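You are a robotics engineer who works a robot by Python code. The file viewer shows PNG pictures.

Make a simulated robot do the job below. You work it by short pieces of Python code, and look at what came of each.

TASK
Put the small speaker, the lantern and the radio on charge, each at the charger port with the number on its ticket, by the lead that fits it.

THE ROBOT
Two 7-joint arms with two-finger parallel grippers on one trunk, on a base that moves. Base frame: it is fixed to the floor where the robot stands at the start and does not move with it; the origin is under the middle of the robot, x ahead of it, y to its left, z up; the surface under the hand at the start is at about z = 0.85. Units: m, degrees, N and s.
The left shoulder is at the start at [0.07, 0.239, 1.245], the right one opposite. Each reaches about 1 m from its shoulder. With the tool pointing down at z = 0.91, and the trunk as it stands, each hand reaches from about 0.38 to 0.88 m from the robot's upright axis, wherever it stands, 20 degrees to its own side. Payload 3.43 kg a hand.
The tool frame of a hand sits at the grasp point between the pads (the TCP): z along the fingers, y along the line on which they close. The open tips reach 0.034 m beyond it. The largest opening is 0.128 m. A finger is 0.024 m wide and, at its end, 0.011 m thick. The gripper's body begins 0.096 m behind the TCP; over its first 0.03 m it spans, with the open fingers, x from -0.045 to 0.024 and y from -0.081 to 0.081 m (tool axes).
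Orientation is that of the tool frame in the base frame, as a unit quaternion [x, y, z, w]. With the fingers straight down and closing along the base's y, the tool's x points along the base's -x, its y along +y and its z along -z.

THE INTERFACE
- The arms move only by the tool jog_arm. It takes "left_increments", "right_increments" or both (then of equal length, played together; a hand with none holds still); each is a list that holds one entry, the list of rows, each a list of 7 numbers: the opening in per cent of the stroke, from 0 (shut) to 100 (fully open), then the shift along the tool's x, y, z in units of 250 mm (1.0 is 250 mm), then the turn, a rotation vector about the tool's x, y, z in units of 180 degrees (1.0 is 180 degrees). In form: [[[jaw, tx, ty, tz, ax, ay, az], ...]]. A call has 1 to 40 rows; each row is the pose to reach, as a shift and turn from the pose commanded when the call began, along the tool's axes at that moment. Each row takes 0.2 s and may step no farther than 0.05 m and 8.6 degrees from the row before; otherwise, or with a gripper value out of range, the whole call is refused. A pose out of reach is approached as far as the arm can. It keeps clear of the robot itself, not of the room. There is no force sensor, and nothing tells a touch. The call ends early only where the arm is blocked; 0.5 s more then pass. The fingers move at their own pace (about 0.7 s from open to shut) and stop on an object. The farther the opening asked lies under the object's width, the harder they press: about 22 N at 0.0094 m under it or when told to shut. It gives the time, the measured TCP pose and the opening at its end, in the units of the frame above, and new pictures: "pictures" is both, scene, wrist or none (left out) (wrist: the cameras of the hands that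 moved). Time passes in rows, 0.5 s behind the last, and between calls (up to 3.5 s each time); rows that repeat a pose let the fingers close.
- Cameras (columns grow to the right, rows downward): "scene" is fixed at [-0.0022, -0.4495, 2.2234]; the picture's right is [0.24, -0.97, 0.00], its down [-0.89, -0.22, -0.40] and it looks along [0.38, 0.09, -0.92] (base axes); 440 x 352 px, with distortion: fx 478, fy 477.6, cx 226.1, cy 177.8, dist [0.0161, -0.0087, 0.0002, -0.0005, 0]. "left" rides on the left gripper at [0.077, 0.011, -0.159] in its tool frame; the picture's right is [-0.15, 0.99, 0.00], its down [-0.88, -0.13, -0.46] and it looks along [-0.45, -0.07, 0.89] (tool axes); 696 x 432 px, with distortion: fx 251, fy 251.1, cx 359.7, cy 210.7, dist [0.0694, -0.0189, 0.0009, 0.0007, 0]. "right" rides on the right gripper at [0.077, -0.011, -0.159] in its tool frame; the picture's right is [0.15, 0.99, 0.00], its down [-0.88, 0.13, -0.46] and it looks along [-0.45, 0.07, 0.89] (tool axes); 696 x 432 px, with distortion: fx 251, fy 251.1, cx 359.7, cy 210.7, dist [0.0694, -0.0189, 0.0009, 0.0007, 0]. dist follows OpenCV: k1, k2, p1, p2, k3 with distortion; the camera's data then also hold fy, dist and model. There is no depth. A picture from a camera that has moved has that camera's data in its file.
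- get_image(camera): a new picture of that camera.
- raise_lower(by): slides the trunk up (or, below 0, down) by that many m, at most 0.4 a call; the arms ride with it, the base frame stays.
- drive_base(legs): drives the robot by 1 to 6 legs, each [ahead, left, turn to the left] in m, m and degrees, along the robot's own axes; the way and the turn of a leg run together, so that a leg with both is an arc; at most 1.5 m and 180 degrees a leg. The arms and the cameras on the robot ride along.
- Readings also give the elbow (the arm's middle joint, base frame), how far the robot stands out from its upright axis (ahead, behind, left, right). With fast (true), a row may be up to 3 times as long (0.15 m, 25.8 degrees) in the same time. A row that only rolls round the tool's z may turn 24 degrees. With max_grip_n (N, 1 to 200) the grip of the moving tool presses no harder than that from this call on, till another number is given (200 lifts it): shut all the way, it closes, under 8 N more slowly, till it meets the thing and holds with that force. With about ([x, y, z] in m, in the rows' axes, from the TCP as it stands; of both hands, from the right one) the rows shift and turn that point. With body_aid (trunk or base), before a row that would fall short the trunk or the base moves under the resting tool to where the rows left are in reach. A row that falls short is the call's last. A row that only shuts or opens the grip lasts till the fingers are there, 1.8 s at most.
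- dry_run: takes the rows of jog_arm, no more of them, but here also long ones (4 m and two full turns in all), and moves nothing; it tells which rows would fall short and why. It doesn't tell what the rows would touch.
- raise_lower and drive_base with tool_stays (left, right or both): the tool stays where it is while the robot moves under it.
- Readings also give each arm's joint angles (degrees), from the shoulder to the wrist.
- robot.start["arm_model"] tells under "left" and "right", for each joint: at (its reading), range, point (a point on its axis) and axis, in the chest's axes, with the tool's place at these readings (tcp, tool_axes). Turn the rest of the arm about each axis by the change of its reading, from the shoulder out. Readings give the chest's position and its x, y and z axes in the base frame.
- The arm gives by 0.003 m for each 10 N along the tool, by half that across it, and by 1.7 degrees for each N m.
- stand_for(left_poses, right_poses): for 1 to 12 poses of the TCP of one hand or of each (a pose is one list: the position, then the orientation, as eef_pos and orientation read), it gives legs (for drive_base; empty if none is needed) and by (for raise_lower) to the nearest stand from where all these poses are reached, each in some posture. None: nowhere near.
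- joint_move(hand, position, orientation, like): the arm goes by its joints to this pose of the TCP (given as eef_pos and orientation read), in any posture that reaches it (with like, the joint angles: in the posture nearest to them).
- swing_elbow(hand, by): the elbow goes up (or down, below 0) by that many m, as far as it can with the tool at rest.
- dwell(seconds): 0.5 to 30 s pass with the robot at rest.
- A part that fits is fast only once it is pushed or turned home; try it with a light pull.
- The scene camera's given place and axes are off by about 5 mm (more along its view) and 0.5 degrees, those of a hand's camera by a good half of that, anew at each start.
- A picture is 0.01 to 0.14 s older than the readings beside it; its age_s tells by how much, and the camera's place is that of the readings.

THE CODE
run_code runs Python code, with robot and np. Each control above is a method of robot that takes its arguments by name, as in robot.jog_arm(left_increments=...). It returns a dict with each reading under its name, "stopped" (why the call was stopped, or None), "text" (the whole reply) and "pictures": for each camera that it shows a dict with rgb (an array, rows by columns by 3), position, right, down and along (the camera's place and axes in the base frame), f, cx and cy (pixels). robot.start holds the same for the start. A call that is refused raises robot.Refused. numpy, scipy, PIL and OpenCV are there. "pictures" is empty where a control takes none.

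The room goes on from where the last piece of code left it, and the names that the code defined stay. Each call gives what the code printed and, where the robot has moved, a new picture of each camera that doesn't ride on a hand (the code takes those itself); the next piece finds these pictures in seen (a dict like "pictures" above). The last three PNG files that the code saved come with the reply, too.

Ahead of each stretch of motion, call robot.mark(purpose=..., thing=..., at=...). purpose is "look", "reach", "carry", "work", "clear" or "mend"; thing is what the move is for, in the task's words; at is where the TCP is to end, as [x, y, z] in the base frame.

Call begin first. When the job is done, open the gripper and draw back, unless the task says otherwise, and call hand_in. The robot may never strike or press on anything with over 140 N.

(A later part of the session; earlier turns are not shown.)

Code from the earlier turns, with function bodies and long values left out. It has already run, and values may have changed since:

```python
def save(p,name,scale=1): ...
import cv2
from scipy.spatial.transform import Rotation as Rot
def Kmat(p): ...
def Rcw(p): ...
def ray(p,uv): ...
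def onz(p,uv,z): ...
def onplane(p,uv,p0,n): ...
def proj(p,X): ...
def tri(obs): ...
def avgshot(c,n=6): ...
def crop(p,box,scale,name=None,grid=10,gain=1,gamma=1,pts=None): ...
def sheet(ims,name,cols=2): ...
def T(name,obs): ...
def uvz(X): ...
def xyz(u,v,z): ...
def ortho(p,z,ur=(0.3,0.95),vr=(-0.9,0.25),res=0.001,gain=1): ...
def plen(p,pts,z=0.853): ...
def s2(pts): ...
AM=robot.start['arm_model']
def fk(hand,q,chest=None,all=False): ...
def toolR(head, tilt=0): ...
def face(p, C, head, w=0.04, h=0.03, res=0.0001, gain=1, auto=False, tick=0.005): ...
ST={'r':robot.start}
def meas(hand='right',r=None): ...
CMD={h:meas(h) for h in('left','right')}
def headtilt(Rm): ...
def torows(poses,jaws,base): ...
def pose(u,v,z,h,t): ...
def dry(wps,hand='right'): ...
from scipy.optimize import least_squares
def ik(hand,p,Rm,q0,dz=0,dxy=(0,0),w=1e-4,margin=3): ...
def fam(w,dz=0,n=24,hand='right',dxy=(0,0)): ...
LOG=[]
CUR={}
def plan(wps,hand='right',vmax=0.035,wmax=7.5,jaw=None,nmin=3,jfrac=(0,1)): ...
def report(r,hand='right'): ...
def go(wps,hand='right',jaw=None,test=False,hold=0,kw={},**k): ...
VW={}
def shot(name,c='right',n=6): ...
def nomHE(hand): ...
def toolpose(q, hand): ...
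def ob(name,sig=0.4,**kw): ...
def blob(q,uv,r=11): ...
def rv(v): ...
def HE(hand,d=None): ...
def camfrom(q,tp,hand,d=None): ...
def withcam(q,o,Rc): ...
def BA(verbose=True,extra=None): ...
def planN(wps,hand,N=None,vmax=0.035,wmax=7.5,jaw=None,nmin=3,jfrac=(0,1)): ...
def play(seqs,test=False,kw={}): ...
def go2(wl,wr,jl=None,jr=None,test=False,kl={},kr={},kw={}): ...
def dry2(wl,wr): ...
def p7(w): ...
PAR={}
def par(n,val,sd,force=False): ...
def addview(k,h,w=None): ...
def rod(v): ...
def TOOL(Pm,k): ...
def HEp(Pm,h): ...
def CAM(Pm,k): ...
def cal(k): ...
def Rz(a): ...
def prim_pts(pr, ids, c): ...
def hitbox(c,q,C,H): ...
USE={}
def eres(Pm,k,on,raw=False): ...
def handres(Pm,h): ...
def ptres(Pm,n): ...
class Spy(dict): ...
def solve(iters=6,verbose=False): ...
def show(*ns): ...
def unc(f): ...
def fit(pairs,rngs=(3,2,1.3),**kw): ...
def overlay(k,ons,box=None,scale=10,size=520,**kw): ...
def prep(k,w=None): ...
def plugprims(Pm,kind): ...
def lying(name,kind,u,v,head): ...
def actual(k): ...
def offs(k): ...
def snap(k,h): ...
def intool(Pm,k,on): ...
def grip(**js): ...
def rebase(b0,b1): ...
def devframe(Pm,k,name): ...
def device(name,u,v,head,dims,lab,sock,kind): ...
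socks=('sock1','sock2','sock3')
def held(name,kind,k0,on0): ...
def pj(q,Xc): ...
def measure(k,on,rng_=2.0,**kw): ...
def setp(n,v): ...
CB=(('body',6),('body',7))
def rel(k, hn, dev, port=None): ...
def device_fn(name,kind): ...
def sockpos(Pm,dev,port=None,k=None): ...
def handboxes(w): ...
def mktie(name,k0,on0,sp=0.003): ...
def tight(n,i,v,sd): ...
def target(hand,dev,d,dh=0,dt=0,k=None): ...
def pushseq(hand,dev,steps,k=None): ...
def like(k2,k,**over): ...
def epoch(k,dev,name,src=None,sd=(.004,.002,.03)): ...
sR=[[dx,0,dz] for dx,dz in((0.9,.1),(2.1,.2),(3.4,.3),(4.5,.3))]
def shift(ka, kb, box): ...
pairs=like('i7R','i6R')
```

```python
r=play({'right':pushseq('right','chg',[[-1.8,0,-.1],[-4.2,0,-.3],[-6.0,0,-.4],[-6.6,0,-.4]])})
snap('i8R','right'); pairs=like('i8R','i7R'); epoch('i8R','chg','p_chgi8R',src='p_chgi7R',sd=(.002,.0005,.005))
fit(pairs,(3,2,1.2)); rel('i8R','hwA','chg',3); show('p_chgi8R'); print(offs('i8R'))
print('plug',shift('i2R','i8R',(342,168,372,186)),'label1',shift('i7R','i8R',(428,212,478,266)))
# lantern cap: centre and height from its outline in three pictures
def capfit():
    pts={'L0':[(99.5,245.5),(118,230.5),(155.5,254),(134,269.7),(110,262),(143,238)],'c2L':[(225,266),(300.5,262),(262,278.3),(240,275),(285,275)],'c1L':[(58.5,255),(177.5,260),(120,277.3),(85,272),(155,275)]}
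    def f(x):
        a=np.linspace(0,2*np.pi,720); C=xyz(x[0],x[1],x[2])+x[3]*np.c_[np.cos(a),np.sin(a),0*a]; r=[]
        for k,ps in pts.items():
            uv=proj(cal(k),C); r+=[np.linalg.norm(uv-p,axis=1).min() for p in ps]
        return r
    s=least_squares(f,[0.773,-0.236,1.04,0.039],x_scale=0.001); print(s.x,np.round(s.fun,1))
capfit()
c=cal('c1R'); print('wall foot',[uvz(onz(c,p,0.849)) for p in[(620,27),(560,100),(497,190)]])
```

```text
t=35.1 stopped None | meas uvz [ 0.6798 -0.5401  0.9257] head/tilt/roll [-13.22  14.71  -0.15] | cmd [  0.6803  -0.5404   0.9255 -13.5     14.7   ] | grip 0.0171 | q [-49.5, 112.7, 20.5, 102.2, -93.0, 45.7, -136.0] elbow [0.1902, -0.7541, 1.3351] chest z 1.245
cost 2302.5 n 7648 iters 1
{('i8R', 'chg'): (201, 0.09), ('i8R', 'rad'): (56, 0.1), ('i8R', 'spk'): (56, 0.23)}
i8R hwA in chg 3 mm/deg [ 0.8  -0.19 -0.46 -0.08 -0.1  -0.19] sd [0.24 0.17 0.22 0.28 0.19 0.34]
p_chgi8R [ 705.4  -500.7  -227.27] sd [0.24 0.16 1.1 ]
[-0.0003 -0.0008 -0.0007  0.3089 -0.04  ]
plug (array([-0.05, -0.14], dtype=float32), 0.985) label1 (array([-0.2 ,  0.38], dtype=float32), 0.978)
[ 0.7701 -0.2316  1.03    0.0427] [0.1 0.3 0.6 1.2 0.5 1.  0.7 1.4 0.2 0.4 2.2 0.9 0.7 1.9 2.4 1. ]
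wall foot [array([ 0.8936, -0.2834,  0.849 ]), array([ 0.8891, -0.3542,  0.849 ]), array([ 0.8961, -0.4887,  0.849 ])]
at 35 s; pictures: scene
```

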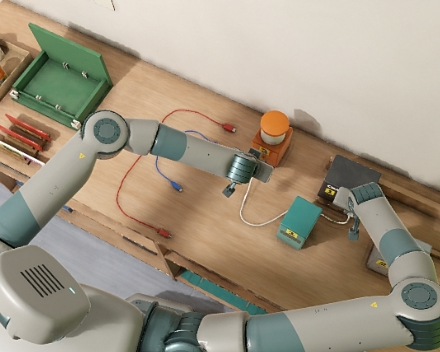

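```python
def seq(wps,hand,jaws_at,**k):
    # jaws_at: (fraction of the rows, opening) pairs
    Wi,_=planN(wps,hand,**k); fr=np.arange(1,len(Wi)+1)/len(Wi); f,j=zip(*jaws_at); return Wi,np.interp(fr,f,j)
wr=[(0.676,-0.5404,0.985,-13.5,14.7),(0.70,-0.47,1.07,-14,10),(0.765,-0.325,1.105,-15.5,0),(0.787,-0.2365,1.075,-15.5,-4),(0.786,-0.236,0.958,-15.55,-4)]
Wi,J=seq(wr,'right',[(0,24),(0.2,24),(0.5,100),(1,100)],vmax=0.032)
play({'right':(Wi,J)},test=True)
robot.mark(purpose='clear',thing='white lead, plug in port 3',at=list(xyz(0.676,-0.5404,0.985)))
r=grip(right=24)
robot.mark(purpose='reach',thing='lantern, to steady it',at=list(xyz(0.785,-0.2365,0.957)))
r=play({'right':(Wi,J)})
if r:
    snap('j1R','right'); snap('j1L','left'); save(VW['j1R'],'a.png',2); save(VW['j1L'],'b.png',2); save(avgshot('scene',3),'c.png',3)
```

```text
20 rows: right hand would fall short: row 14, 15, 16, 17, 18, 19, 20 (row 14: joint 1, 2 at its end (1 is at the shoulder); short by 0.006 m and 0.0 degrees; another posture of the arm reaches the last pose; with body_aid the robot looks for a place from which the rows are in reach)
t=35.7 stopped None | meas uvz [ 0.6791 -0.5403  0.9261] head/tilt/roll [-13.21  14.7   -0.03] | cmd [  0.6803  -0.5404   0.9255 -13.5     14.7   ] | grip 0.0309 | q [-49.5, 112.7, 20.5, 102.3, -92.9, 45.7, -136.0] elbow [0.1928, -0.753, 1.3359] chest z 1.245
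20 rows: right hand would fall short: row 14, 15, 16, 17, 18, 19, 20 (row 14: joint 1, 2 at its end (1 is at the shoulder); short by 0.006 m and 0.0 degrees; another posture of the arm reaches the last pose; with body_aid the robot looks for a place from which the rows are in reach)
at 36 s; pictures: scene
```

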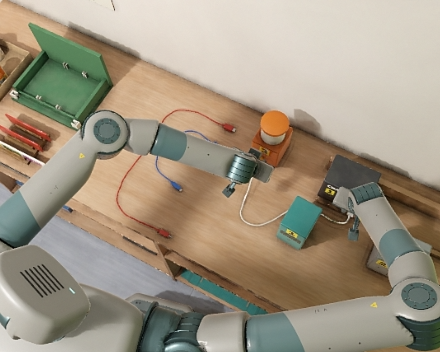

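```python
def fkn(hand,q,all=False): return fk(hand,q,chest=ST['r'],all=all)
def ikn(hand,w,q0,wq=1e-4,margin=3,dz=0,elbow_z=None):
    p,Rm=pose(*w); rg=np.array(AM[hand]['range'],float); lo=rg[:,0]+margin; hi=rg[:,1]-margin; q0=np.array(q0,float)
    def f(q):
        a,B,pts=fkn(hand,q,True); r=np.r_[a+[0,0,dz]-p,0.2*Rot.from_matrix(B@Rm.T).as_rotvec(),wq*np.radians(q-q0)]
        return r if elbow_z is None else np.r_[r,0.05*(pts[3][2]+dz-elbow_z)]
    s=least_squares(f,np.clip(q0,lo+.01,hi-.01),bounds=(lo,hi),x_scale=50,max_nfev=80); return s.x,np.linalg.norm(s.fun[:6])
def jpath(hand,qa,qb,n=11):
    for s in np.linspace(0,1,n):
        q=qa+(qb-qa)*s; p,Rm,pts=fkn(hand,q,True); print('  %.1f'%s,'tcp',np.round(uvz(p),3),'htr',np.round(headtilt(Rm)),'wrist',np.round(uvz(pts[5]),2),'elbow',np.round(uvz(pts[3]),2))
qn=np.array(ST['r']['right_joint angles'])
for wa in[(0.66,-0.54,1.06,-13.5,12)]:
  qa,e=ikn('right',wa,qn); print('from',np.round(qa),e)
  for ez in(1.15,1.25,1.33):
    for wb in[(0.775,-0.26,1.12,-15.5,-2)]:
        qb,e=ikn('right',wb,[80,35,-90,70,-95,85,-140],elbow_z=ez); print('to',np.round(qb),round(e,4)); jpath('right',qa,qb)
q,e=ikn('right',(0.786,-0.236,0.958,-15.55,-4),[80,35,-90,70,-95,85,-140],elbow_z=1.22); print(np.round(q),e)
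```

```text
from [ -31.  109.   23.  104.  -84.   67. -142.] 2.308825284736265e-08
to [  88.   34.  -65.   68. -100.  112. -133.] 0.0004
  0.0 tcp [ 0.66 -0.54  1.06] htr [-13.  12.  -0.] wrist [ 0.61 -0.54  1.29] elbow [ 0.33 -0.71  1.36]
  0.1 tcp [ 0.647 -0.606  1.055] htr [-24.  12.   3.] wrist [ 0.6  -0.61  1.29] elbow [ 0.29 -0.74  1.32]
  0.2 tcp [ 0.633 -0.644  1.03 ] htr [-31.   9.   6.] wrist [ 0.59 -0.66  1.26] elbow [ 0.26 -0.75  1.28]
  0.3 tcp [ 0.628 -0.649  0.994] htr [-37.   5.  10.] wrist [ 0.59 -0.68  1.23] elbow [ 0.26 -0.75  1.22]
  0.4 tcp [ 0.635 -0.626  0.959] htr [-40.  -0.  14.] wrist [ 0.61 -0.68  1.19] elbow [ 0.28 -0.74  1.17]
  0.5 tcp [ 0.655 -0.579  0.935] htr [-40.  -5.  16.] wrist [ 0.64 -0.65  1.16] elbow [ 0.31 -0.71  1.13]
  0.6 tcp [ 0.682 -0.516  0.929] htr [-37.  -9.  17.] wrist [ 0.69 -0.59  1.15] elbow [ 0.36 -0.68  1.11]
  0.7 tcp [ 0.713 -0.445  0.946] htr [-32. -10.  16.] wrist [ 0.73 -0.52  1.17] elbow [ 0.42 -0.63  1.11]
  0.8 tcp [ 0.741 -0.376  0.985] htr [-26.  -9.  13.] wrist [ 0.77 -0.44  1.21] elbow [ 0.47 -0.58  1.13]
  0.9 tcp [ 0.762 -0.313  1.043] htr [-20.  -6.   8.] wrist [ 0.78 -0.35  1.28] elbow [ 0.51 -0.52  1.18]
  1.0 tcp [ 0.775 -0.26   1.12 ] htr [-16.  -2.   0.] wrist [ 0.78 -0.26  1.36] elbow [ 0.54 -0.46  1.24]
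to [  89.   34.  -68.   68.  -98.  111. -132.] 0.0
  0.0 tcp [ 0.66 -0.54  1.06] htr [-13.  12.  -0.] wrist [ 0.61 -0.54  1.29] elbow [ 0.33 -0.71  1.36]
  0.1 tcp [ 0.646 -0.606  1.054] htr [-24.  12.   3.] wrist [ 0.6  -0.61  1.28] elbow [ 0.29 -0.74  1.32]
  0.2 tcp [ 0.632 -0.643  1.028] htr [-32.   9.   7.] wrist [ 0.59 -0.66  1.26] elbow [ 0.26 -0.75  1.28]
  0.3 tcp [ 0.627 -0.647  0.992] htr [-37.   5.  11.] wrist [ 0.59 -0.68  1.22] elbow [ 0.26 -0.75  1.22]
  0.4 tcp [ 0.635 -0.623  0.957] htr [-40.  -1.  14.] wrist [ 0.61 -0.68  1.19] elbow [ 0.28 -0.74  1.17]
  0.5 tcp [ 0.654 -0.575  0.933] htr [-40.  -6.  16.] wrist [ 0.65 -0.64  1.16] elbow [ 0.32 -0.71  1.13]
  0.6 tcp [ 0.682 -0.511  0.928] htr [-37.  -9.  17.] wrist [ 0.69 -0.59  1.15] elbow [ 0.36 -0.68  1.11]
  0.7 tcp [ 0.712 -0.441  0.945] htr [-32. -11.  17.] wrist [ 0.73 -0.52  1.17] elbow [ 0.42 -0.63  1.11]
  0.8 tcp [ 0.74  -0.372  0.984] htr [-26. -10.  14.] wrist [ 0.77 -0.43  1.21] elbow [ 0.47 -0.58  1.14]
  0.9 tcp [ 0.762 -0.311  1.043] htr [-20.  -7.   8.] wrist [ 0.79 -0.35  1.28] elbow [ 0.51 -0.52  1.18]
  1.0 tcp [ 0.775 -0.26   1.12 ] htr [-15.  -2.  -0.] wrist [ 0.78 -0.26  1.36] elbow [ 0.54 -0.47  1.25]
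to [ 104.   36. -100.   68.  -77.   95. -133.] 0.0
  0.0 tcp [ 0.66 -0.54  1.06] htr [-13.  12.  -0.] wrist [ 0.61 -0.54  1.29] elbow [ 0.33 -0.71  1.36]
  0.1 tcp [ 0.641 -0.604  1.045] htr [-24.  10.   4.] wrist [ 0.6  -0.61  1.28] elbow [ 0.28 -0.74  1.33]
  0.2 tcp [ 0.624 -0.632  1.01 ] htr [-33.   6.  10.] wrist [ 0.59 -0.66  1.24] elbow [ 0.26 -0.75  1.28]
  0.3 tcp [ 0.619 -0.623  0.967] htr [-38.   0.  15.] wrist [ 0.59 -0.68  1.2 ] elbow [ 0.26 -0.75  1.22]
  0.4 tcp [ 0.629 -0.583  0.93 ] htr [-41.  -6.  19.] wrist [ 0.62 -0.66  1.15] elbow [ 0.29 -0.74  1.17]
  0.5 tcp [ 0.649 -0.521  0.91 ] htr [-40. -12.  22.] wrist [ 0.65 -0.62  1.12] elbow [ 0.33 -0.71  1.14]
  0.6 tcp [ 0.676 -0.45   0.91 ] htr [-36. -15.  23.] wrist [ 0.7  -0.55  1.12] elbow [ 0.38 -0.67  1.13]
  0.7 tcp [ 0.704 -0.381  0.933] htr [-30. -16.  21.] wrist [ 0.74 -0.48  1.15] elbow [ 0.43 -0.63  1.15]
  0.8 tcp [ 0.73  -0.323  0.976] htr [-23. -13.  17.] wrist [ 0.77 -0.4   1.2 ] elbow [ 0.48 -0.58  1.19]
  0.9 tcp [ 0.754 -0.282  1.038] htr [-18.  -8.  10.] wrist [ 0.79 -0.32  1.27] elbow [ 0.51 -0.53  1.25]
  1.0 tcp [ 0.775 -0.26   1.12 ] htr [-15.  -2.  -0.] wrist [ 0.78 -0.26  1.36] elbow [ 0.52 -0.48  1.33]
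[  86.   32.  -92.   63.  -88.   88. -134.] 1.4839077989347907e-08
at 36 s; pictures: none, as the robot has not moved
```

```python
tail=[(0.765,-0.325,1.105,-15.5,0),(0.787,-0.2365,1.075,-15.5,-4),(0.786,-0.236,0.958,-15.55,-4)]
for via in [[(0.66,-0.54,1.0,-13.5,14.7),(0.56,-0.58,1.06,-14,15),(0.66,-0.45,1.09,-14,10)],
            [(0.66,-0.54,1.0,-13.5,14.7),(0.50,-0.62,1.06,-14,25),(0.66,-0.45,1.09,-14,20)],
            [(0.66,-0.54,1.0,-13.5,14.7),(0.60,-0.68,1.06,-14,25),(0.66,-0.45,1.09,-14,20)]]:
    Wi,J=seq(via+tail,'right',[(0,24),(1,100)],vmax=0.04); play({'right':(Wi,J)},test=True)
def jscore(qa,qb):
    ps=np.array([fkn('right',qa+(qb-qa)*s)[0] for s in np.linspace(0,1,13)]); a,b=ps[0],ps[-1]; d=(b-a)/np.linalg.norm(b-a)
    return round(min(a[2],b[2])-ps[:,2].min(),3),round(np.linalg.norm((ps-a)-np.outer((ps-a)@d,d),axis=1).max(),3)
for wa in[(0.64,-0.54,1.05,-13.5,15),(0.60,-0.56,1.06,-13.5,20),(0.57,-0.57,1.07,-13.5,20)]:
  qa,e=ikn('right',wa,qn); print('from',wa,np.round(qa))
  for wb in[(0.66,-0.5,1.10,-14,20),(0.70,-0.42,1.11,-14,15),(0.75,-0.33,1.12,-15,10)]:
    for ez in(1.1,1.17,1.24):
        qb,e=ikn('right',wb,[40,60,-40,80,-100,95,-140],elbow_z=ez); print('   to',wb,np.round(qb),round(e,4),jscore(qa,qb))
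```

```text
22 rows: right hand would fall short: row 17, 18, 19, 20, 21, 22 (row 17: joint 1, 2 at its end (1 is at the shoulder); short by 0.013 m and 1.0 degrees; another posture of the arm reaches the last pose; with body_aid the robot looks for a place from which the rows are in reach)
25 rows: right hand would fall short: row 20, 21, 22, 23, 24, 25 (row 20: joint 1, 2 at its end (1 is at the shoulder); short by 0.011 m and 1.0 degrees; another posture of the arm reaches the last pose; with body_aid the robot looks for a place from which the rows are in reach)
25 rows: right hand would fall short: row 20, 21, 22, 23, 24, 25 (row 20: joint 1, 2 at its end (1 is at the shoulder); short by 0.014 m and 1.0 degrees; another posture of the arm reaches the last pose; with body_aid the robot looks for a place from which the rows are in reach)
from (0.64, -0.54, 1.05, -13.5, 15) [ -26.  104.   20.  110.  -90.   68. -138.]
   to (0.66, -0.5, 1.1, -14, 20) [  43.   64.  -13.  112. -113.  112. -141.] 0.0001 (np.float64(0.0), np.float64(0.048))
   to (0.66, -0.5, 1.1, -14, 20) [  50.   71.  -27.  112. -107.  103. -137.] 0.0 (np.float64(0.0), np.float64(0.045))
   to (0.66, -0.5, 1.1, -14, 20) [  81.   79.  -68.  112. -101.   90. -134.] 0.0 (np.float64(0.0), np.float64(0.046))
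   to (0.7, -0.42, 1.11, -14, 15) [  65.   58.  -38.  104. -110.  112. -134.] 0.0003 (np.float64(0.024), np.float64(0.025))
   to (0.7, -0.42, 1.11, -14, 15) [  66.   58.  -41.  104. -109.  111. -133.] 0.0 (np.float64(0.025), np.float64(0.026))
   to (0.7, -0.42, 1.11, -14, 15) [  86.   65.  -69.  104. -100.   97. -130.] 0.0 (np.float64(0.032), np.float64(0.036))
   to (0.75, -0.33, 1.12, -15, 10) [  78.   45.  -53.   89. -109.  112. -130.] 0.0004 (np.float64(0.067), np.float64(0.077))
   to (0.75, -0.33, 1.12, -15, 10) [  78.   45.  -53.   89. -109.  112. -130.] 0.0001 (np.float64(0.067), np.float64(0.077))
   to (0.75, -0.33, 1.12, -15, 10) [  87.   49.  -68.   89. -101.  104. -128.] 0.0 (np.float64(0.071), np.float64(0.082))
from (0.6, -0.56, 1.06, -13.5, 20) [  10.  102.  -15.  119.  -95.   66. -137.]
   to (0.66, -0.5, 1.1, -14, 20) [  43.   64.  -13.  112. -113.  112. -141.] 0.0001 (np.float64(0.0), np.float64(0.014))
   to (0.66, -0.5, 1.1, -14, 20) [  50.   71.  -27.  112. -107.  103. -137.] 0.0 (np.float64(0.0), np.float64(0.012))
   to (0.66, -0.5, 1.1, -14, 20) [  81.   79.  -68.  112. -101.   90. -134.] 0.0 (np.float64(0.008), np.float64(0.016))
   to (0.7, -0.42, 1.11, -14, 15) [  65.   58.  -38.  104. -110.  112. -134.] 0.0003 (np.float64(0.017), np.float64(0.036))
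   to (0.7, -0.42, 1.11, -14, 15) [  66.   58.  -41.  104. -109.  111. -133.] 0.0 (np.float64(0.018), np.float64(0.036))
   to (0.7, -0.42, 1.11, -14, 15) [  86.   65.  -69.  104. -100.   97. -130.] 0.0 (np.float64(0.028), np.float64(0.044))
   to (0.75, -0.33, 1.12, -15, 10) [  78.   45.  -53.   89. -109.  112. -130.] 0.0004 (np.float64(0.046), np.float64(0.073))
   to (0.75, -0.33, 1.12, -15, 10) [  78.   45.  -53.   89. -109.  112. -130.] 0.0001 (np.float64(0.046), np.float64(0.073))
   to (0.75, -0.33, 1.12, -15, 10) [  87.   49.  -68.   89. -101.  104. -128.] 0.0 (np.float64(0.054), np.float64(0.077))
from (0.57, -0.57, 1.07, -13.5, 20) [  27.  105.  -30.  123.  -94.   65. -138.]
   to (0.66, -0.5, 1.1, -14, 20) [  43.   64.  -13.  112. -113.  112. -141.] 0.0001 (np.float64(0.0), np.float64(0.012))
   to (0.66, -0.5, 1.1, -14, 20) [  50.   71.  -27.  112. -107.  103. -137.] 0.0 (np.float64(0.0), np.float64(0.014))
   to (0.66, -0.5, 1.1, -14, 20) [  81.   79.  -68.  112. -101.   90. -134.] 0.0 (np.float64(0.011), np.float64(0.022))
   to (0.7, -0.42, 1.11, -14, 15) [  65.   58.  -38.  104. -110.  112. -134.] 0.0003 (np.float64(0.013), np.float64(0.036))
   to (0.7, -0.42, 1.11, -14, 15) [  66.   58.  -41.  104. -109.  111. -133.] 0.0 (np.float64(0.014), np.float64(0.036))
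   to (0.7, -0.42, 1.11, -14, 15) [  86.   65.  -69.  104. -100.   97. -130.] 0.0 (np.float64(0.027), np.float64(0.044))
   to (0.75, -0.33, 1.12, -15, 10) [  78.   45.  -53.   89. -109.  112. -130.] 0.0004 (np.float64(0.035), np.float64(0.068))
   to (0.75, -0.33, 1.12, -15, 10) [  78.   45.  -53.   89. -109.  112. -130.] 0.0001 (np.float64(0.035), np.float64(0.068))
   to (0.75, -0.33, 1.12, -15, 10) [  87.   49.  -68.   89. -101.  104. -128.] 0.0 (np.float64(0.045), np.float64(0.071))
at 36 s; pictures: scene
```

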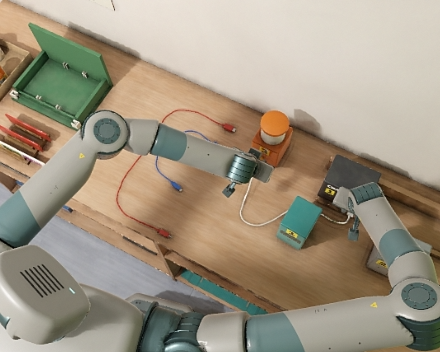

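```python
def jmove(hand,w,like):
    p,Rm=pose(*w); r=robot.joint_move(hand=hand,position=list(map(float,p)),orientation=list(map(float,Rot.from_matrix(Rm).as_quat())),like=list(map(float,like)))
    ST['r']=r; LOG.append(r); CUR[hand]=np.array(w,float); CMD[hand]=pose(*w); report(r,hand)
    if r['stopped']: print(r['text'])
    return r
robot.mark(purpose='clear',thing='white lead, plug in port 3',at=list(xyz(0.63,-0.545,1.06)))
r=go([(0.672,-0.5404,0.975,-13.5,15),(0.63,-0.545,1.06,-13.5,17)],jaw=60,jfrac=(0.45,1))
snap('j0R','right')
robot.mark(purpose='reach',thing='lantern, to steady it',at=list(xyz(0.785,-0.2365,0.957)))
wb=(0.70,-0.42,1.11,-14,13)
qb,e=ikn('right',wb,[86,65,-69,104,-100,97,-130],elbow_z=1.25); print(np.round(qb),jscore(np.array(r['right_joint angles']),qb))
r=jmove('right',wb,qb)
Wi,J=seq([(0.768,-0.32,1.11,-15.5,2),(0.787,-0.2365,1.075,-15.5,-4),(0.786,-0.236,0.958,-15.55,-4)],'right',[(0,60),(0.25,100),(1,100)],vmax=0.03)
play({'right':(Wi,J)},test=True)
save(VW['j0R'],'a.png',2)
```

```text
t=37.7 stopped None | meas uvz [ 0.6304 -0.5438  1.0605] head/tilt/roll [-12.92  17.15  -0.26] | cmd [  0.63   -0.545   1.06  -13.5    17.   ] | grip 0.0766 | q [-17.1, 100.4, 15.6, 114.2, -93.5, 71.6, -137.6] elbow [0.094, -0.7783, 1.3188] chest z 1.2442
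[  89.   64.  -74.  102.  -97.   97. -130.] (np.float64(0.04), np.float64(0.048))
t=43.2 stopped None | meas uvz [ 0.7005 -0.4206  1.1098] head/tilt/roll [-14.21  12.95   0.11] | cmd [  0.7   -0.42   1.11 -14.    13.  ] | grip 0.0766 | q [86.8, 64.8, -70.2, 103.1, -98.0, 98.4, -129.5] elbow [0.2491, -0.7367, 1.244] chest z 1.2463
14 rows: every row is in reach
at 43 s; pictures: scene, a.png
```

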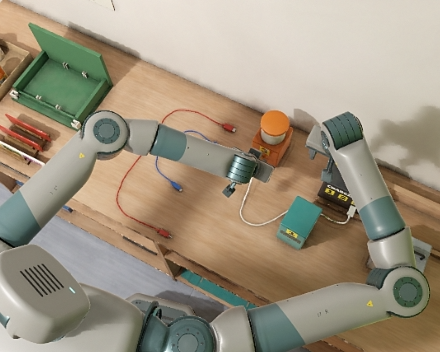

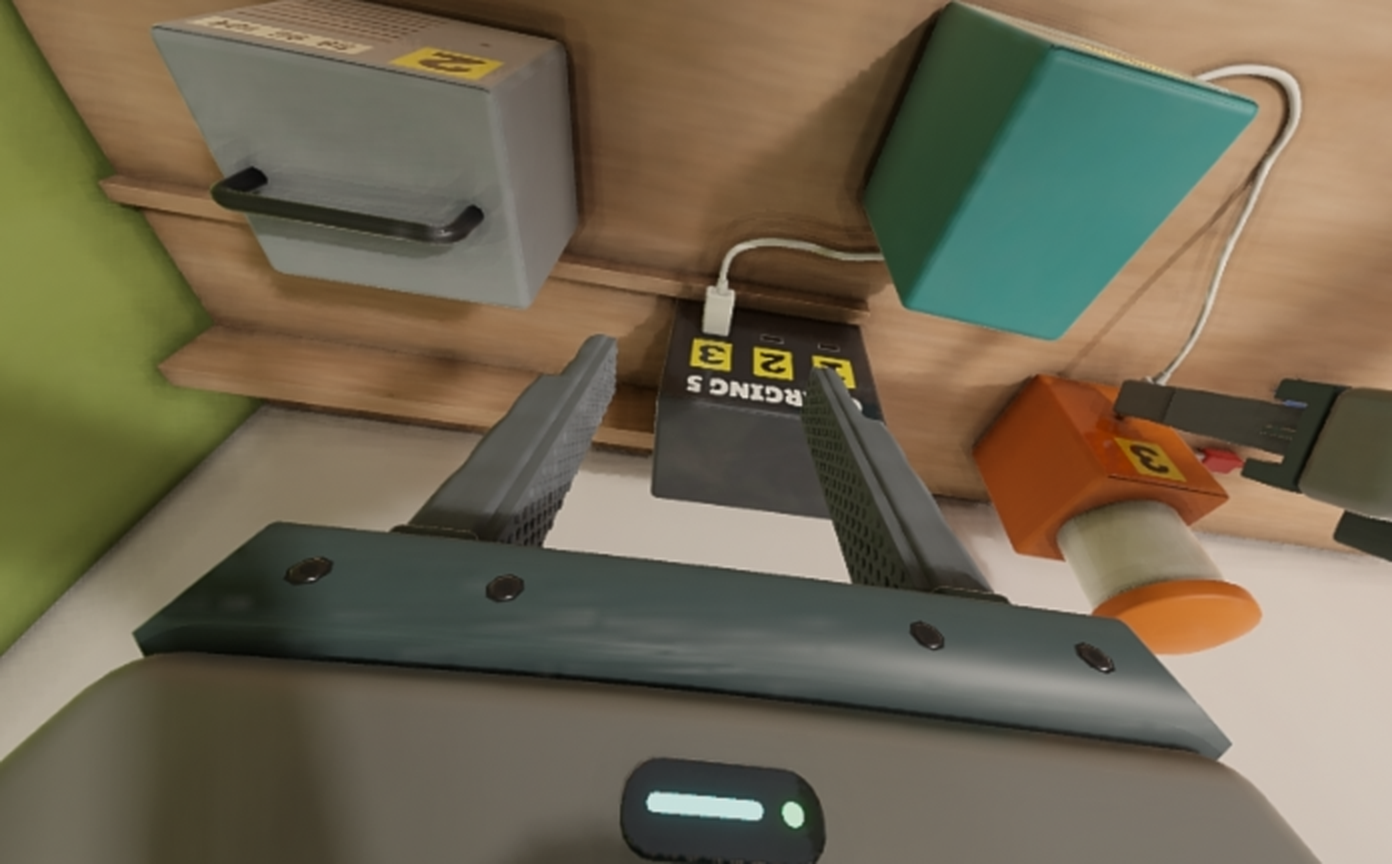

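```python
r=play({'right':(Wi,J)})
snap('j1R','right'); snap('j1L','left')
epoch('j1R','lan','p_lan5',src='p_lan4',sd=(.003,.002,.03)); epoch('j1L','lan','p_lan5')
for k in('j1R','j1L'): epoch(k,'chg','p_chgi8R')
pairs=like('j1L','i4L'); USE['j1R','lan']=(('sock','lab'),()); USE['j1R','spk']=(('sock','lab'),())
save(VW['j1R'],'a.png',2); save(VW['j1L'],'b.png',2); save(avgshot('scene',3),'c.png',3)
```

```text
t=46.8 stopped None | meas uvz [ 0.7854 -0.2363  0.958 ] head/tilt/roll [-15.54  -4.07   0.14] | cmd [  0.786  -0.236   0.958 -15.55   -4.   ] | grip 0.1282 | q [82.4, 33.2, -81.8, 65.1, -94.6, 93.4, -132.9] elbow [0.4119, -0.5714, 1.1965] chest z 1.2424
at 47 s; pictures: scene, a.png, b.png, c.png
```

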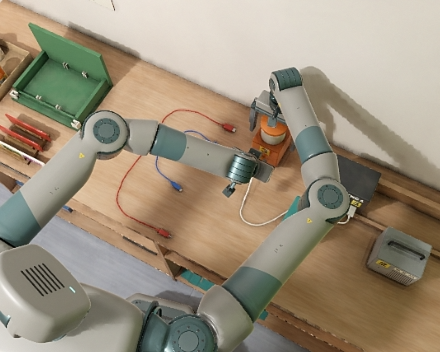

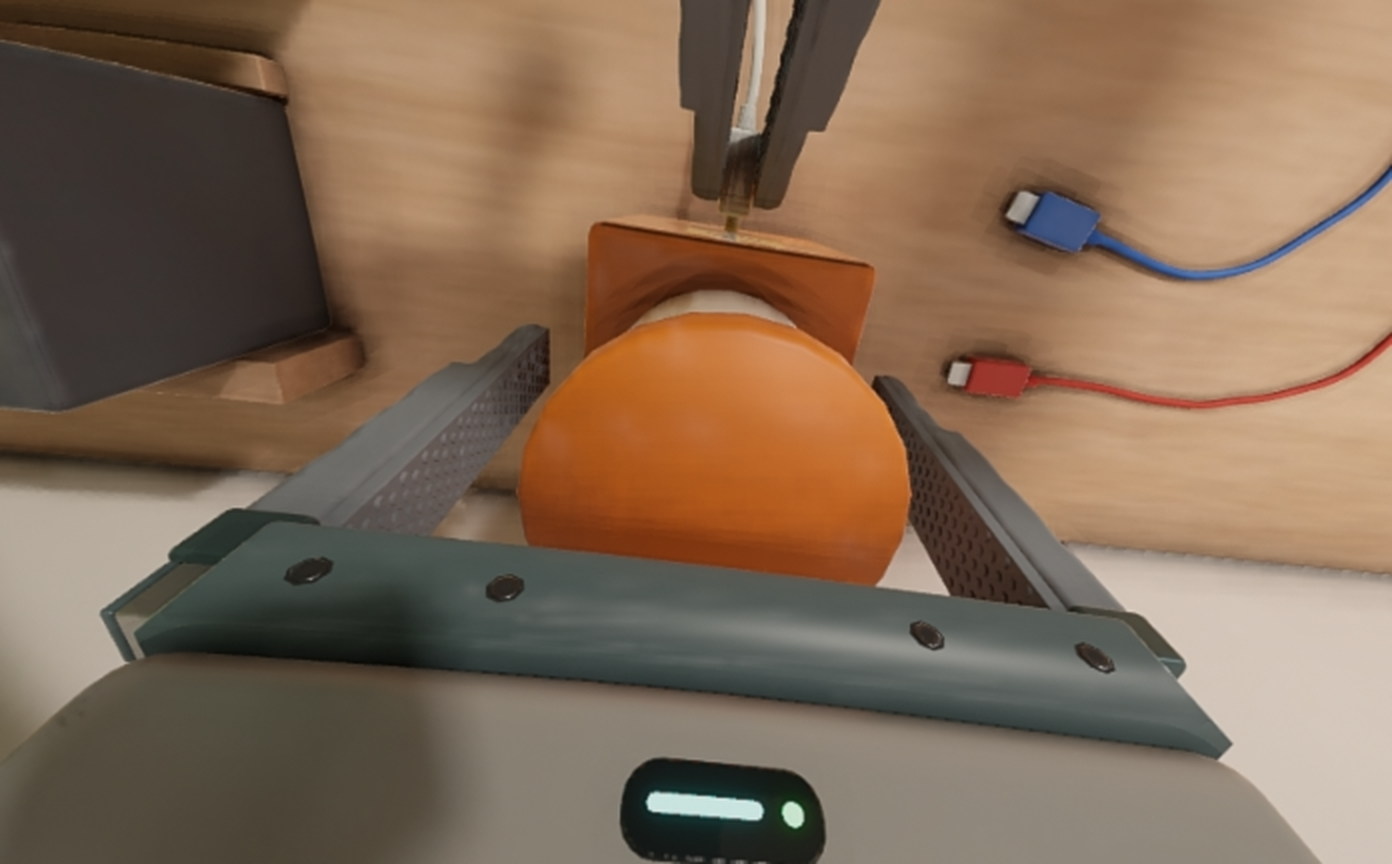

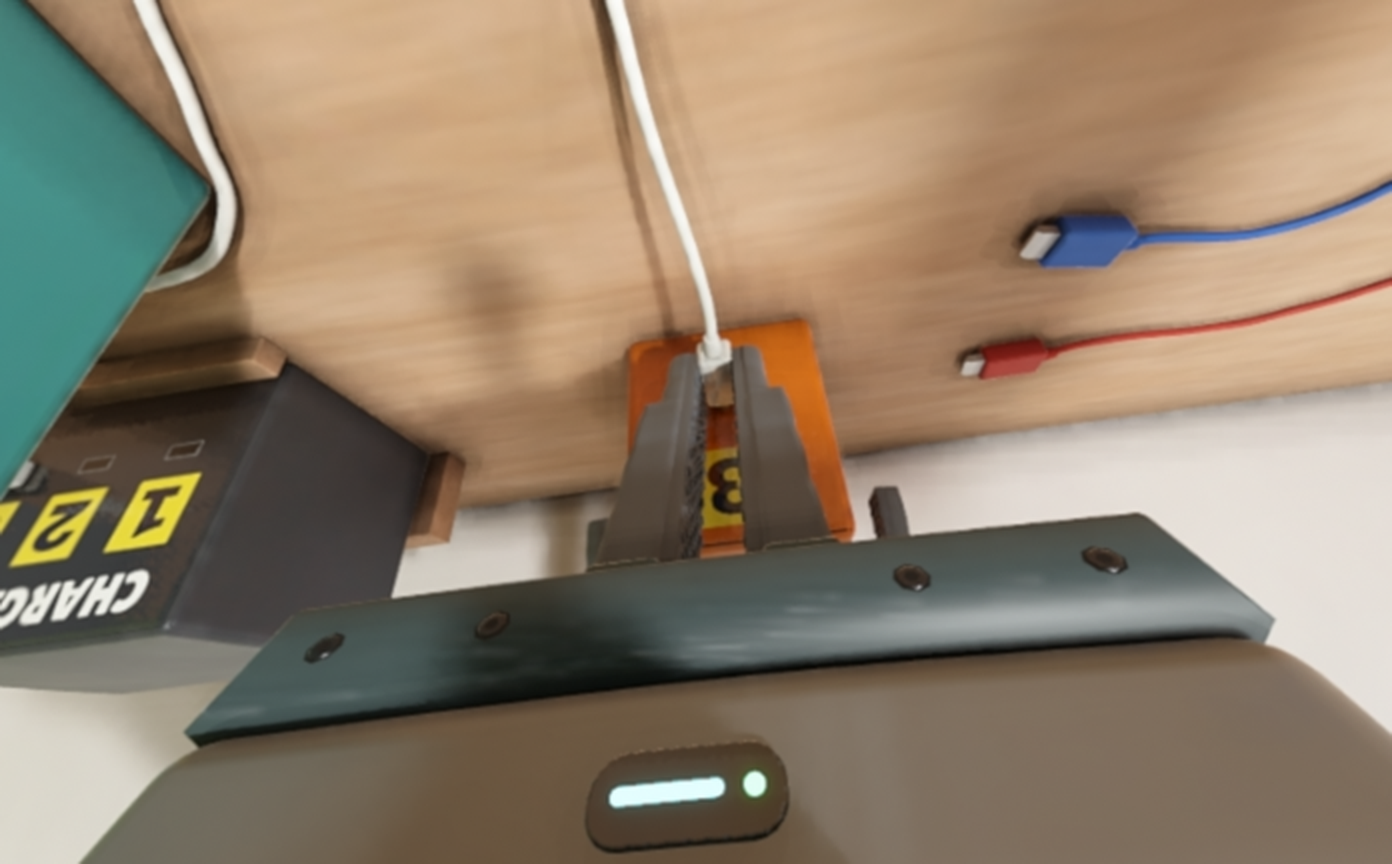

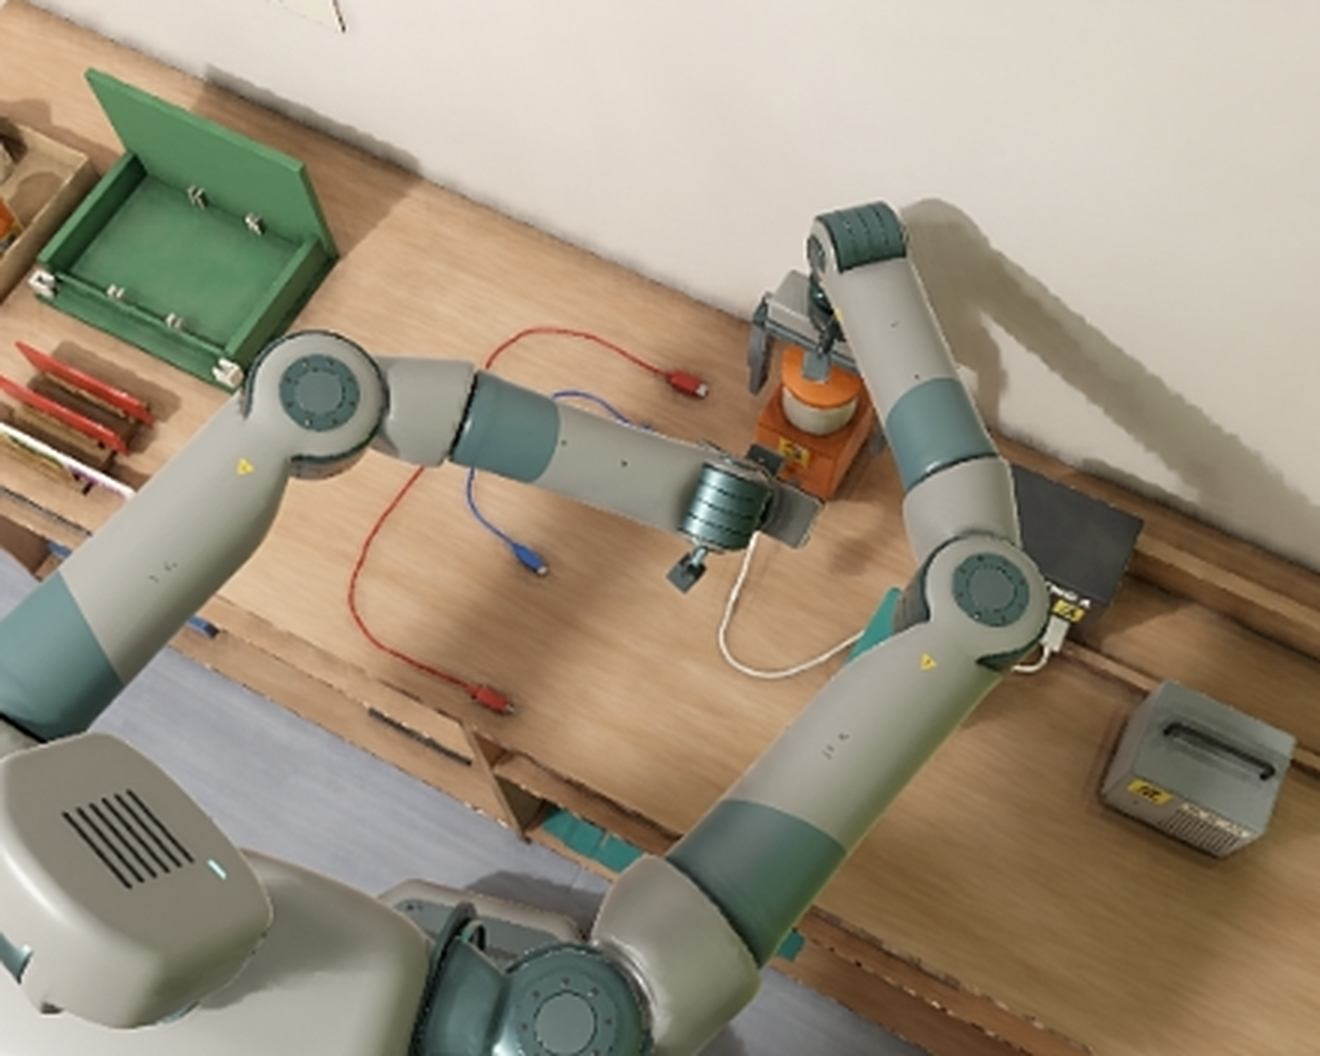

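```python
USE['j1R','lan']=(('sock','lab',('body',4),('body',6),('body',8),('body',9)),()); USE['j1R','chg']=(CB+socks+('lab1','lab2','lab3'),())
pairs=[('j1L','lan'),('j1L','chg'),('j1L','bA'),('j1L','rA'),('j1R','lan'),('j1R','chg'),('j1R','bA'),('j1R','rA')]
fit(pairs,(3,2,1.2))
show('p_lan4','p_lan5','p_bA','p_rA'); eL=rel('j1L','hwD','lan'); print(actual('j1L'),offs('j1L'),offs('j1R'))
def toolin(k,dev):
    t,Rt=TOOL(PAR,k); O,Ro=devframe(PAR,k,dev); print('tcp in',dev,np.round(Ro.T@(t-O)*1e3,1),'heading diff',round(headtilt(Rt)[0]-np.degrees(np.arctan2(Ro[1,0],Ro[0,0])),2))
toolin('j1R','lan')
sheet([overlay('j1R',['lan'],(280,50,450,220),4),crop(VW['j1R'],(340,80,400,140),12,gain=1.3),overlay('j1L',['hwD','lan'],(300,145,450,295),5,gain=1.3)],'a.png',2)
```

```text
cost 2566.6 n 8407 iters 1
{('j1L', 'lan'): (73, 0.15), ('j1L', 'chg'): (281, 0.11), ('j1L', 'bA'): (80, 0.2), ('j1L', 'rA'): (58, 0.17), ('j1R', 'lan'): (68, 0.11), ('j1R', 'chg'): (70, 0.15), ('j1R', 'bA'): (72, 0.21), ('j1R', 'rA'): (57, 0.24)}
p_lan4 [ 726.25 -235.33 -267.3 ] sd [0.21 0.18 5.9 ]
p_lan5 [ 728.08 -234.63 -268.14] sd [0.18 0.17 1.51]
p_bA [ 705.02  -93.45 4240.51] sd [0.19 0.19 1.98]
p_rA [ 786.65  -96.42 4482.78] sd [0.22 0.21 4.28]
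j1L hwD in lan None mm/deg [-5.77 -0.02  0.19 -0.05  0.05  0.21] sd [0.33 0.22 0.21 0.29 0.18 0.32]
[  0.6899  -0.2335   0.9244 -15.229   31.8878  -0.0355] [-0.0015 -0.0009  0.0012  0.071  -0.1122] [-0.0005 -0.0002 -0.0008  0.0292 -0.0811]
tcp in lan [ 57.5  -0.2 107.9] heading diff -0.16
at 47 s; pictures: a.png
```

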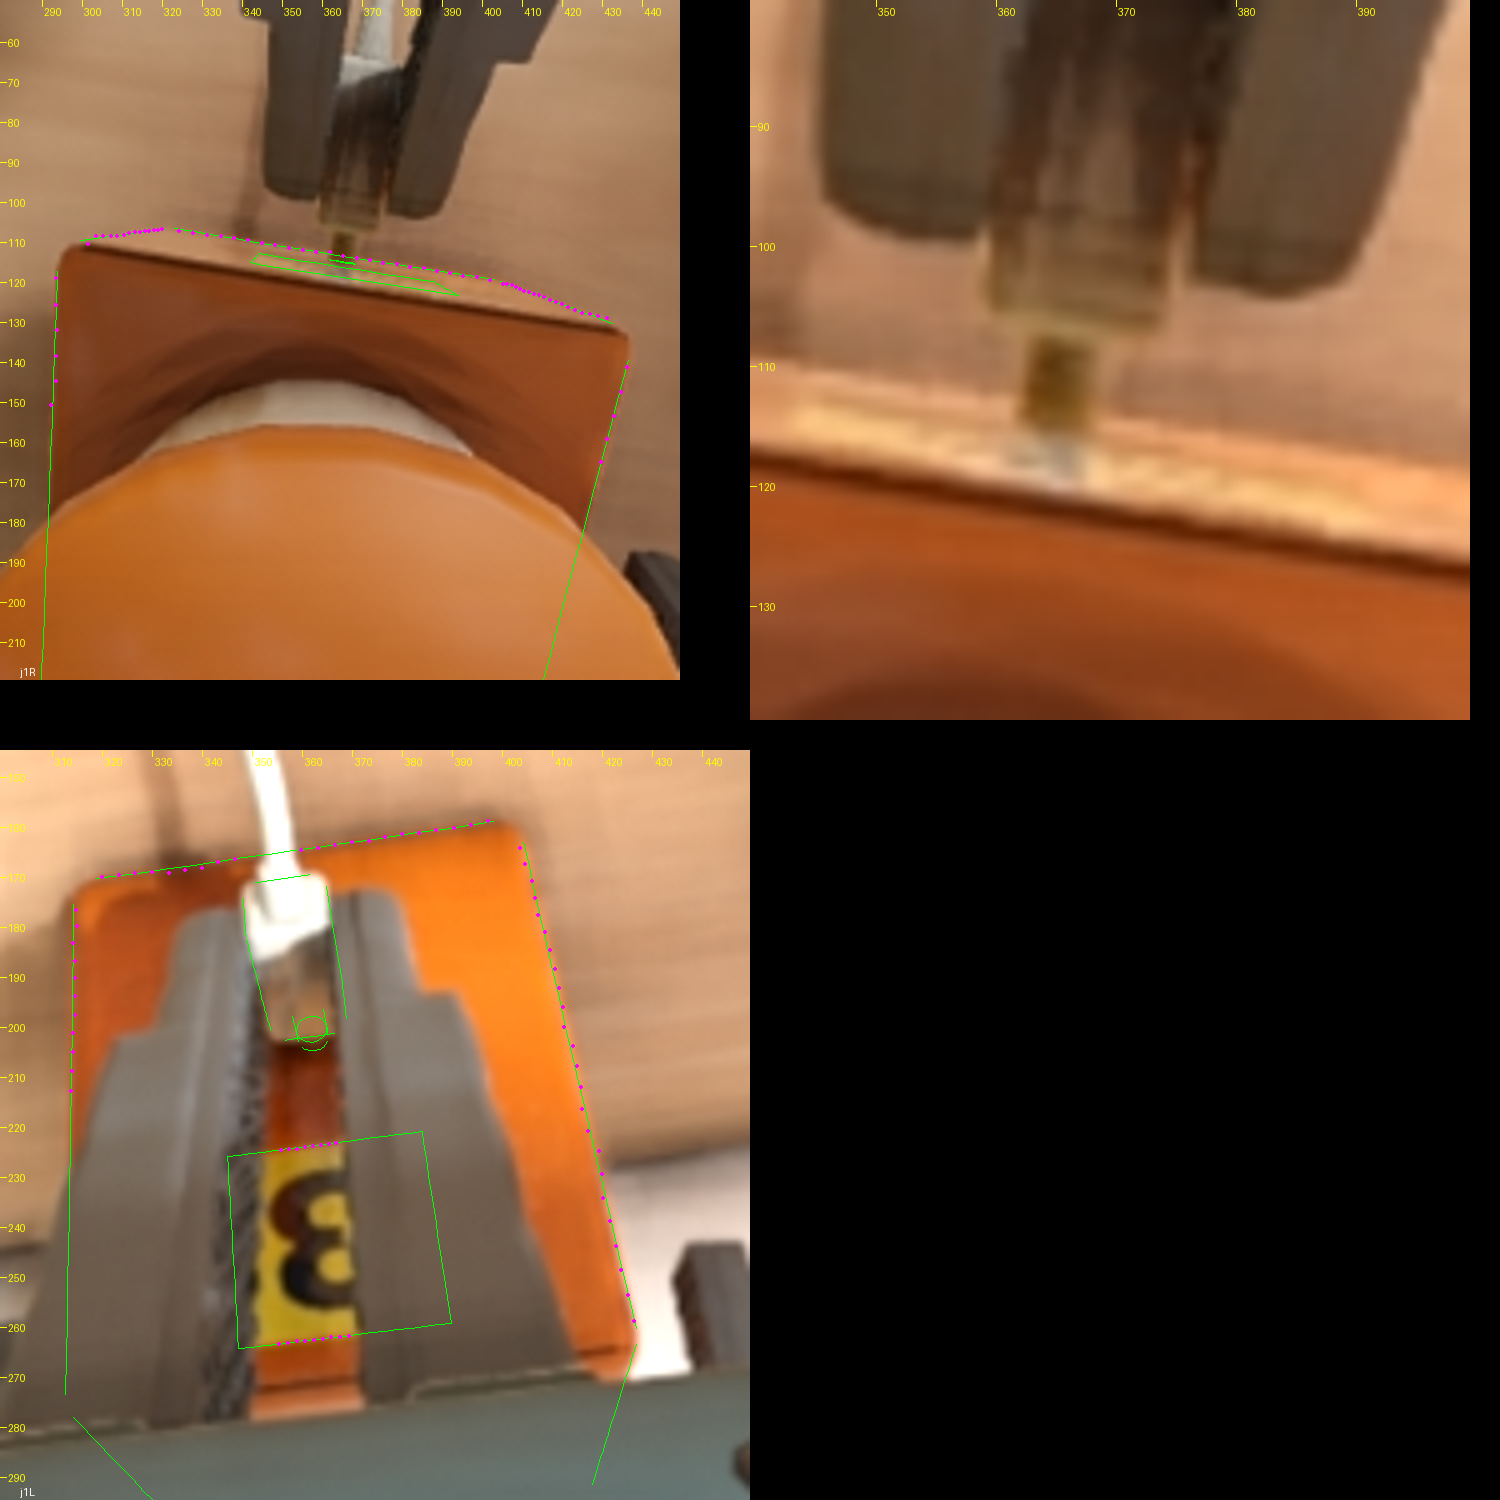

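```python
robot.mark(purpose='work',thing='white lead, plug into the lantern',at=list(xyz(0.699,-0.234,0.924)))
r=grip(right=55)
r=play({'left':pushseq('left','lan',[[dx,0,-0.1] for dx in(1.0,3.0,5.3,7.6,9.8,11.3,12.0)])})
snap('j2R','right'); snap('j2L','left')
epoch('j2R','lan','p_lan6',src='p_lan5',sd=(.004,.002,.03)); epoch('j2L','lan','p_lan6'); PAR['p_lan6'][0]+=0.002
for k in('j2R','j2L'): epoch(k,'chg','p_chgi8R')
pairs=[a for a in like('j2L','j1L')+like('j2R','j1R') if a[1]!='spk']
fit(pairs,(4,3,2,1.2))
show('p_lan5','p_lan6'); eL=rel('j2L','hwD','lan'); print(actual('j2L'),offs('j2L'),offs('j2R')); print(shift('i2L','j2L',(345,165,372,186)))
sheet([overlay('j2R',['lan'],(280,50,450,220),4),crop(VW['j2R'],(340,80,400,140),12,gain=1.3),overlay('j2L',['hwD','lan'],(300,145,450,295),5,gain=1.3)],'a.png',2)
```

```text
t=47.8 stopped None | meas uvz [ 0.7859 -0.2365  0.9585] head/tilt/roll [-15.54  -4.2    0.24] | cmd [  0.786  -0.236   0.958 -15.55   -4.   ] | grip 0.0897 | q [82.4, 33.1, -81.8, 65.0, -94.5, 93.6, -133.0] elbow [0.4119, -0.5714, 1.1965] chest z 1.2424
t=49.5 stopped None | meas uvz [ 0.6977 -0.2346  0.9241] head/tilt/roll [-15.14  31.37   0.07] | cmd [  0.7034  -0.2328   0.923  -15.3     32.    ] | grip 0.0118 | q [92.1, -18.9, -112.8, 67.9, -112.6, 61.4, -96.5] elbow [0.4321, -0.0494, 1.2418] chest z 1.2424
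cost 2844.7 n 9144 iters 1
{('j2L', 'chg'): (253, 0.1), ('j2L', 'lan'): (75, 0.3), ('j2L', 'bA'): (83, 0.18), ('j2L', 'rA'): (58, 0.17), ('j2R', 'lan'): (68, 0.23), ('j2R', 'chg'): (71, 0.11), ('j2R', 'bA'): (72, 0.2), ('j2R', 'rA'): (57, 0.26)}
p_lan5 [ 728.06 -234.58 -268.34] sd [0.17 0.16 1.5 ]
p_lan6 [ 730.38 -235.1  -265.71] sd [0.17 0.16 1.58]
j2L hwD in lan None mm/deg [-0.13 -0.05  0.32  0.07  0.54  0.16] sd [0.33 0.22 0.21 0.29 0.18 0.32]
[  0.6981  -0.2342   0.9247 -15.162   31.3932   0.089 ] [-0.0052 -0.0014  0.0017  0.138  -0.6068] [ 0.0018 -0.0006  0.0001  0.1656  0.1698]
(array([ 0.07, -0.11], dtype=float32), 0.984)
at 49 s; pictures: scene, a.png
```

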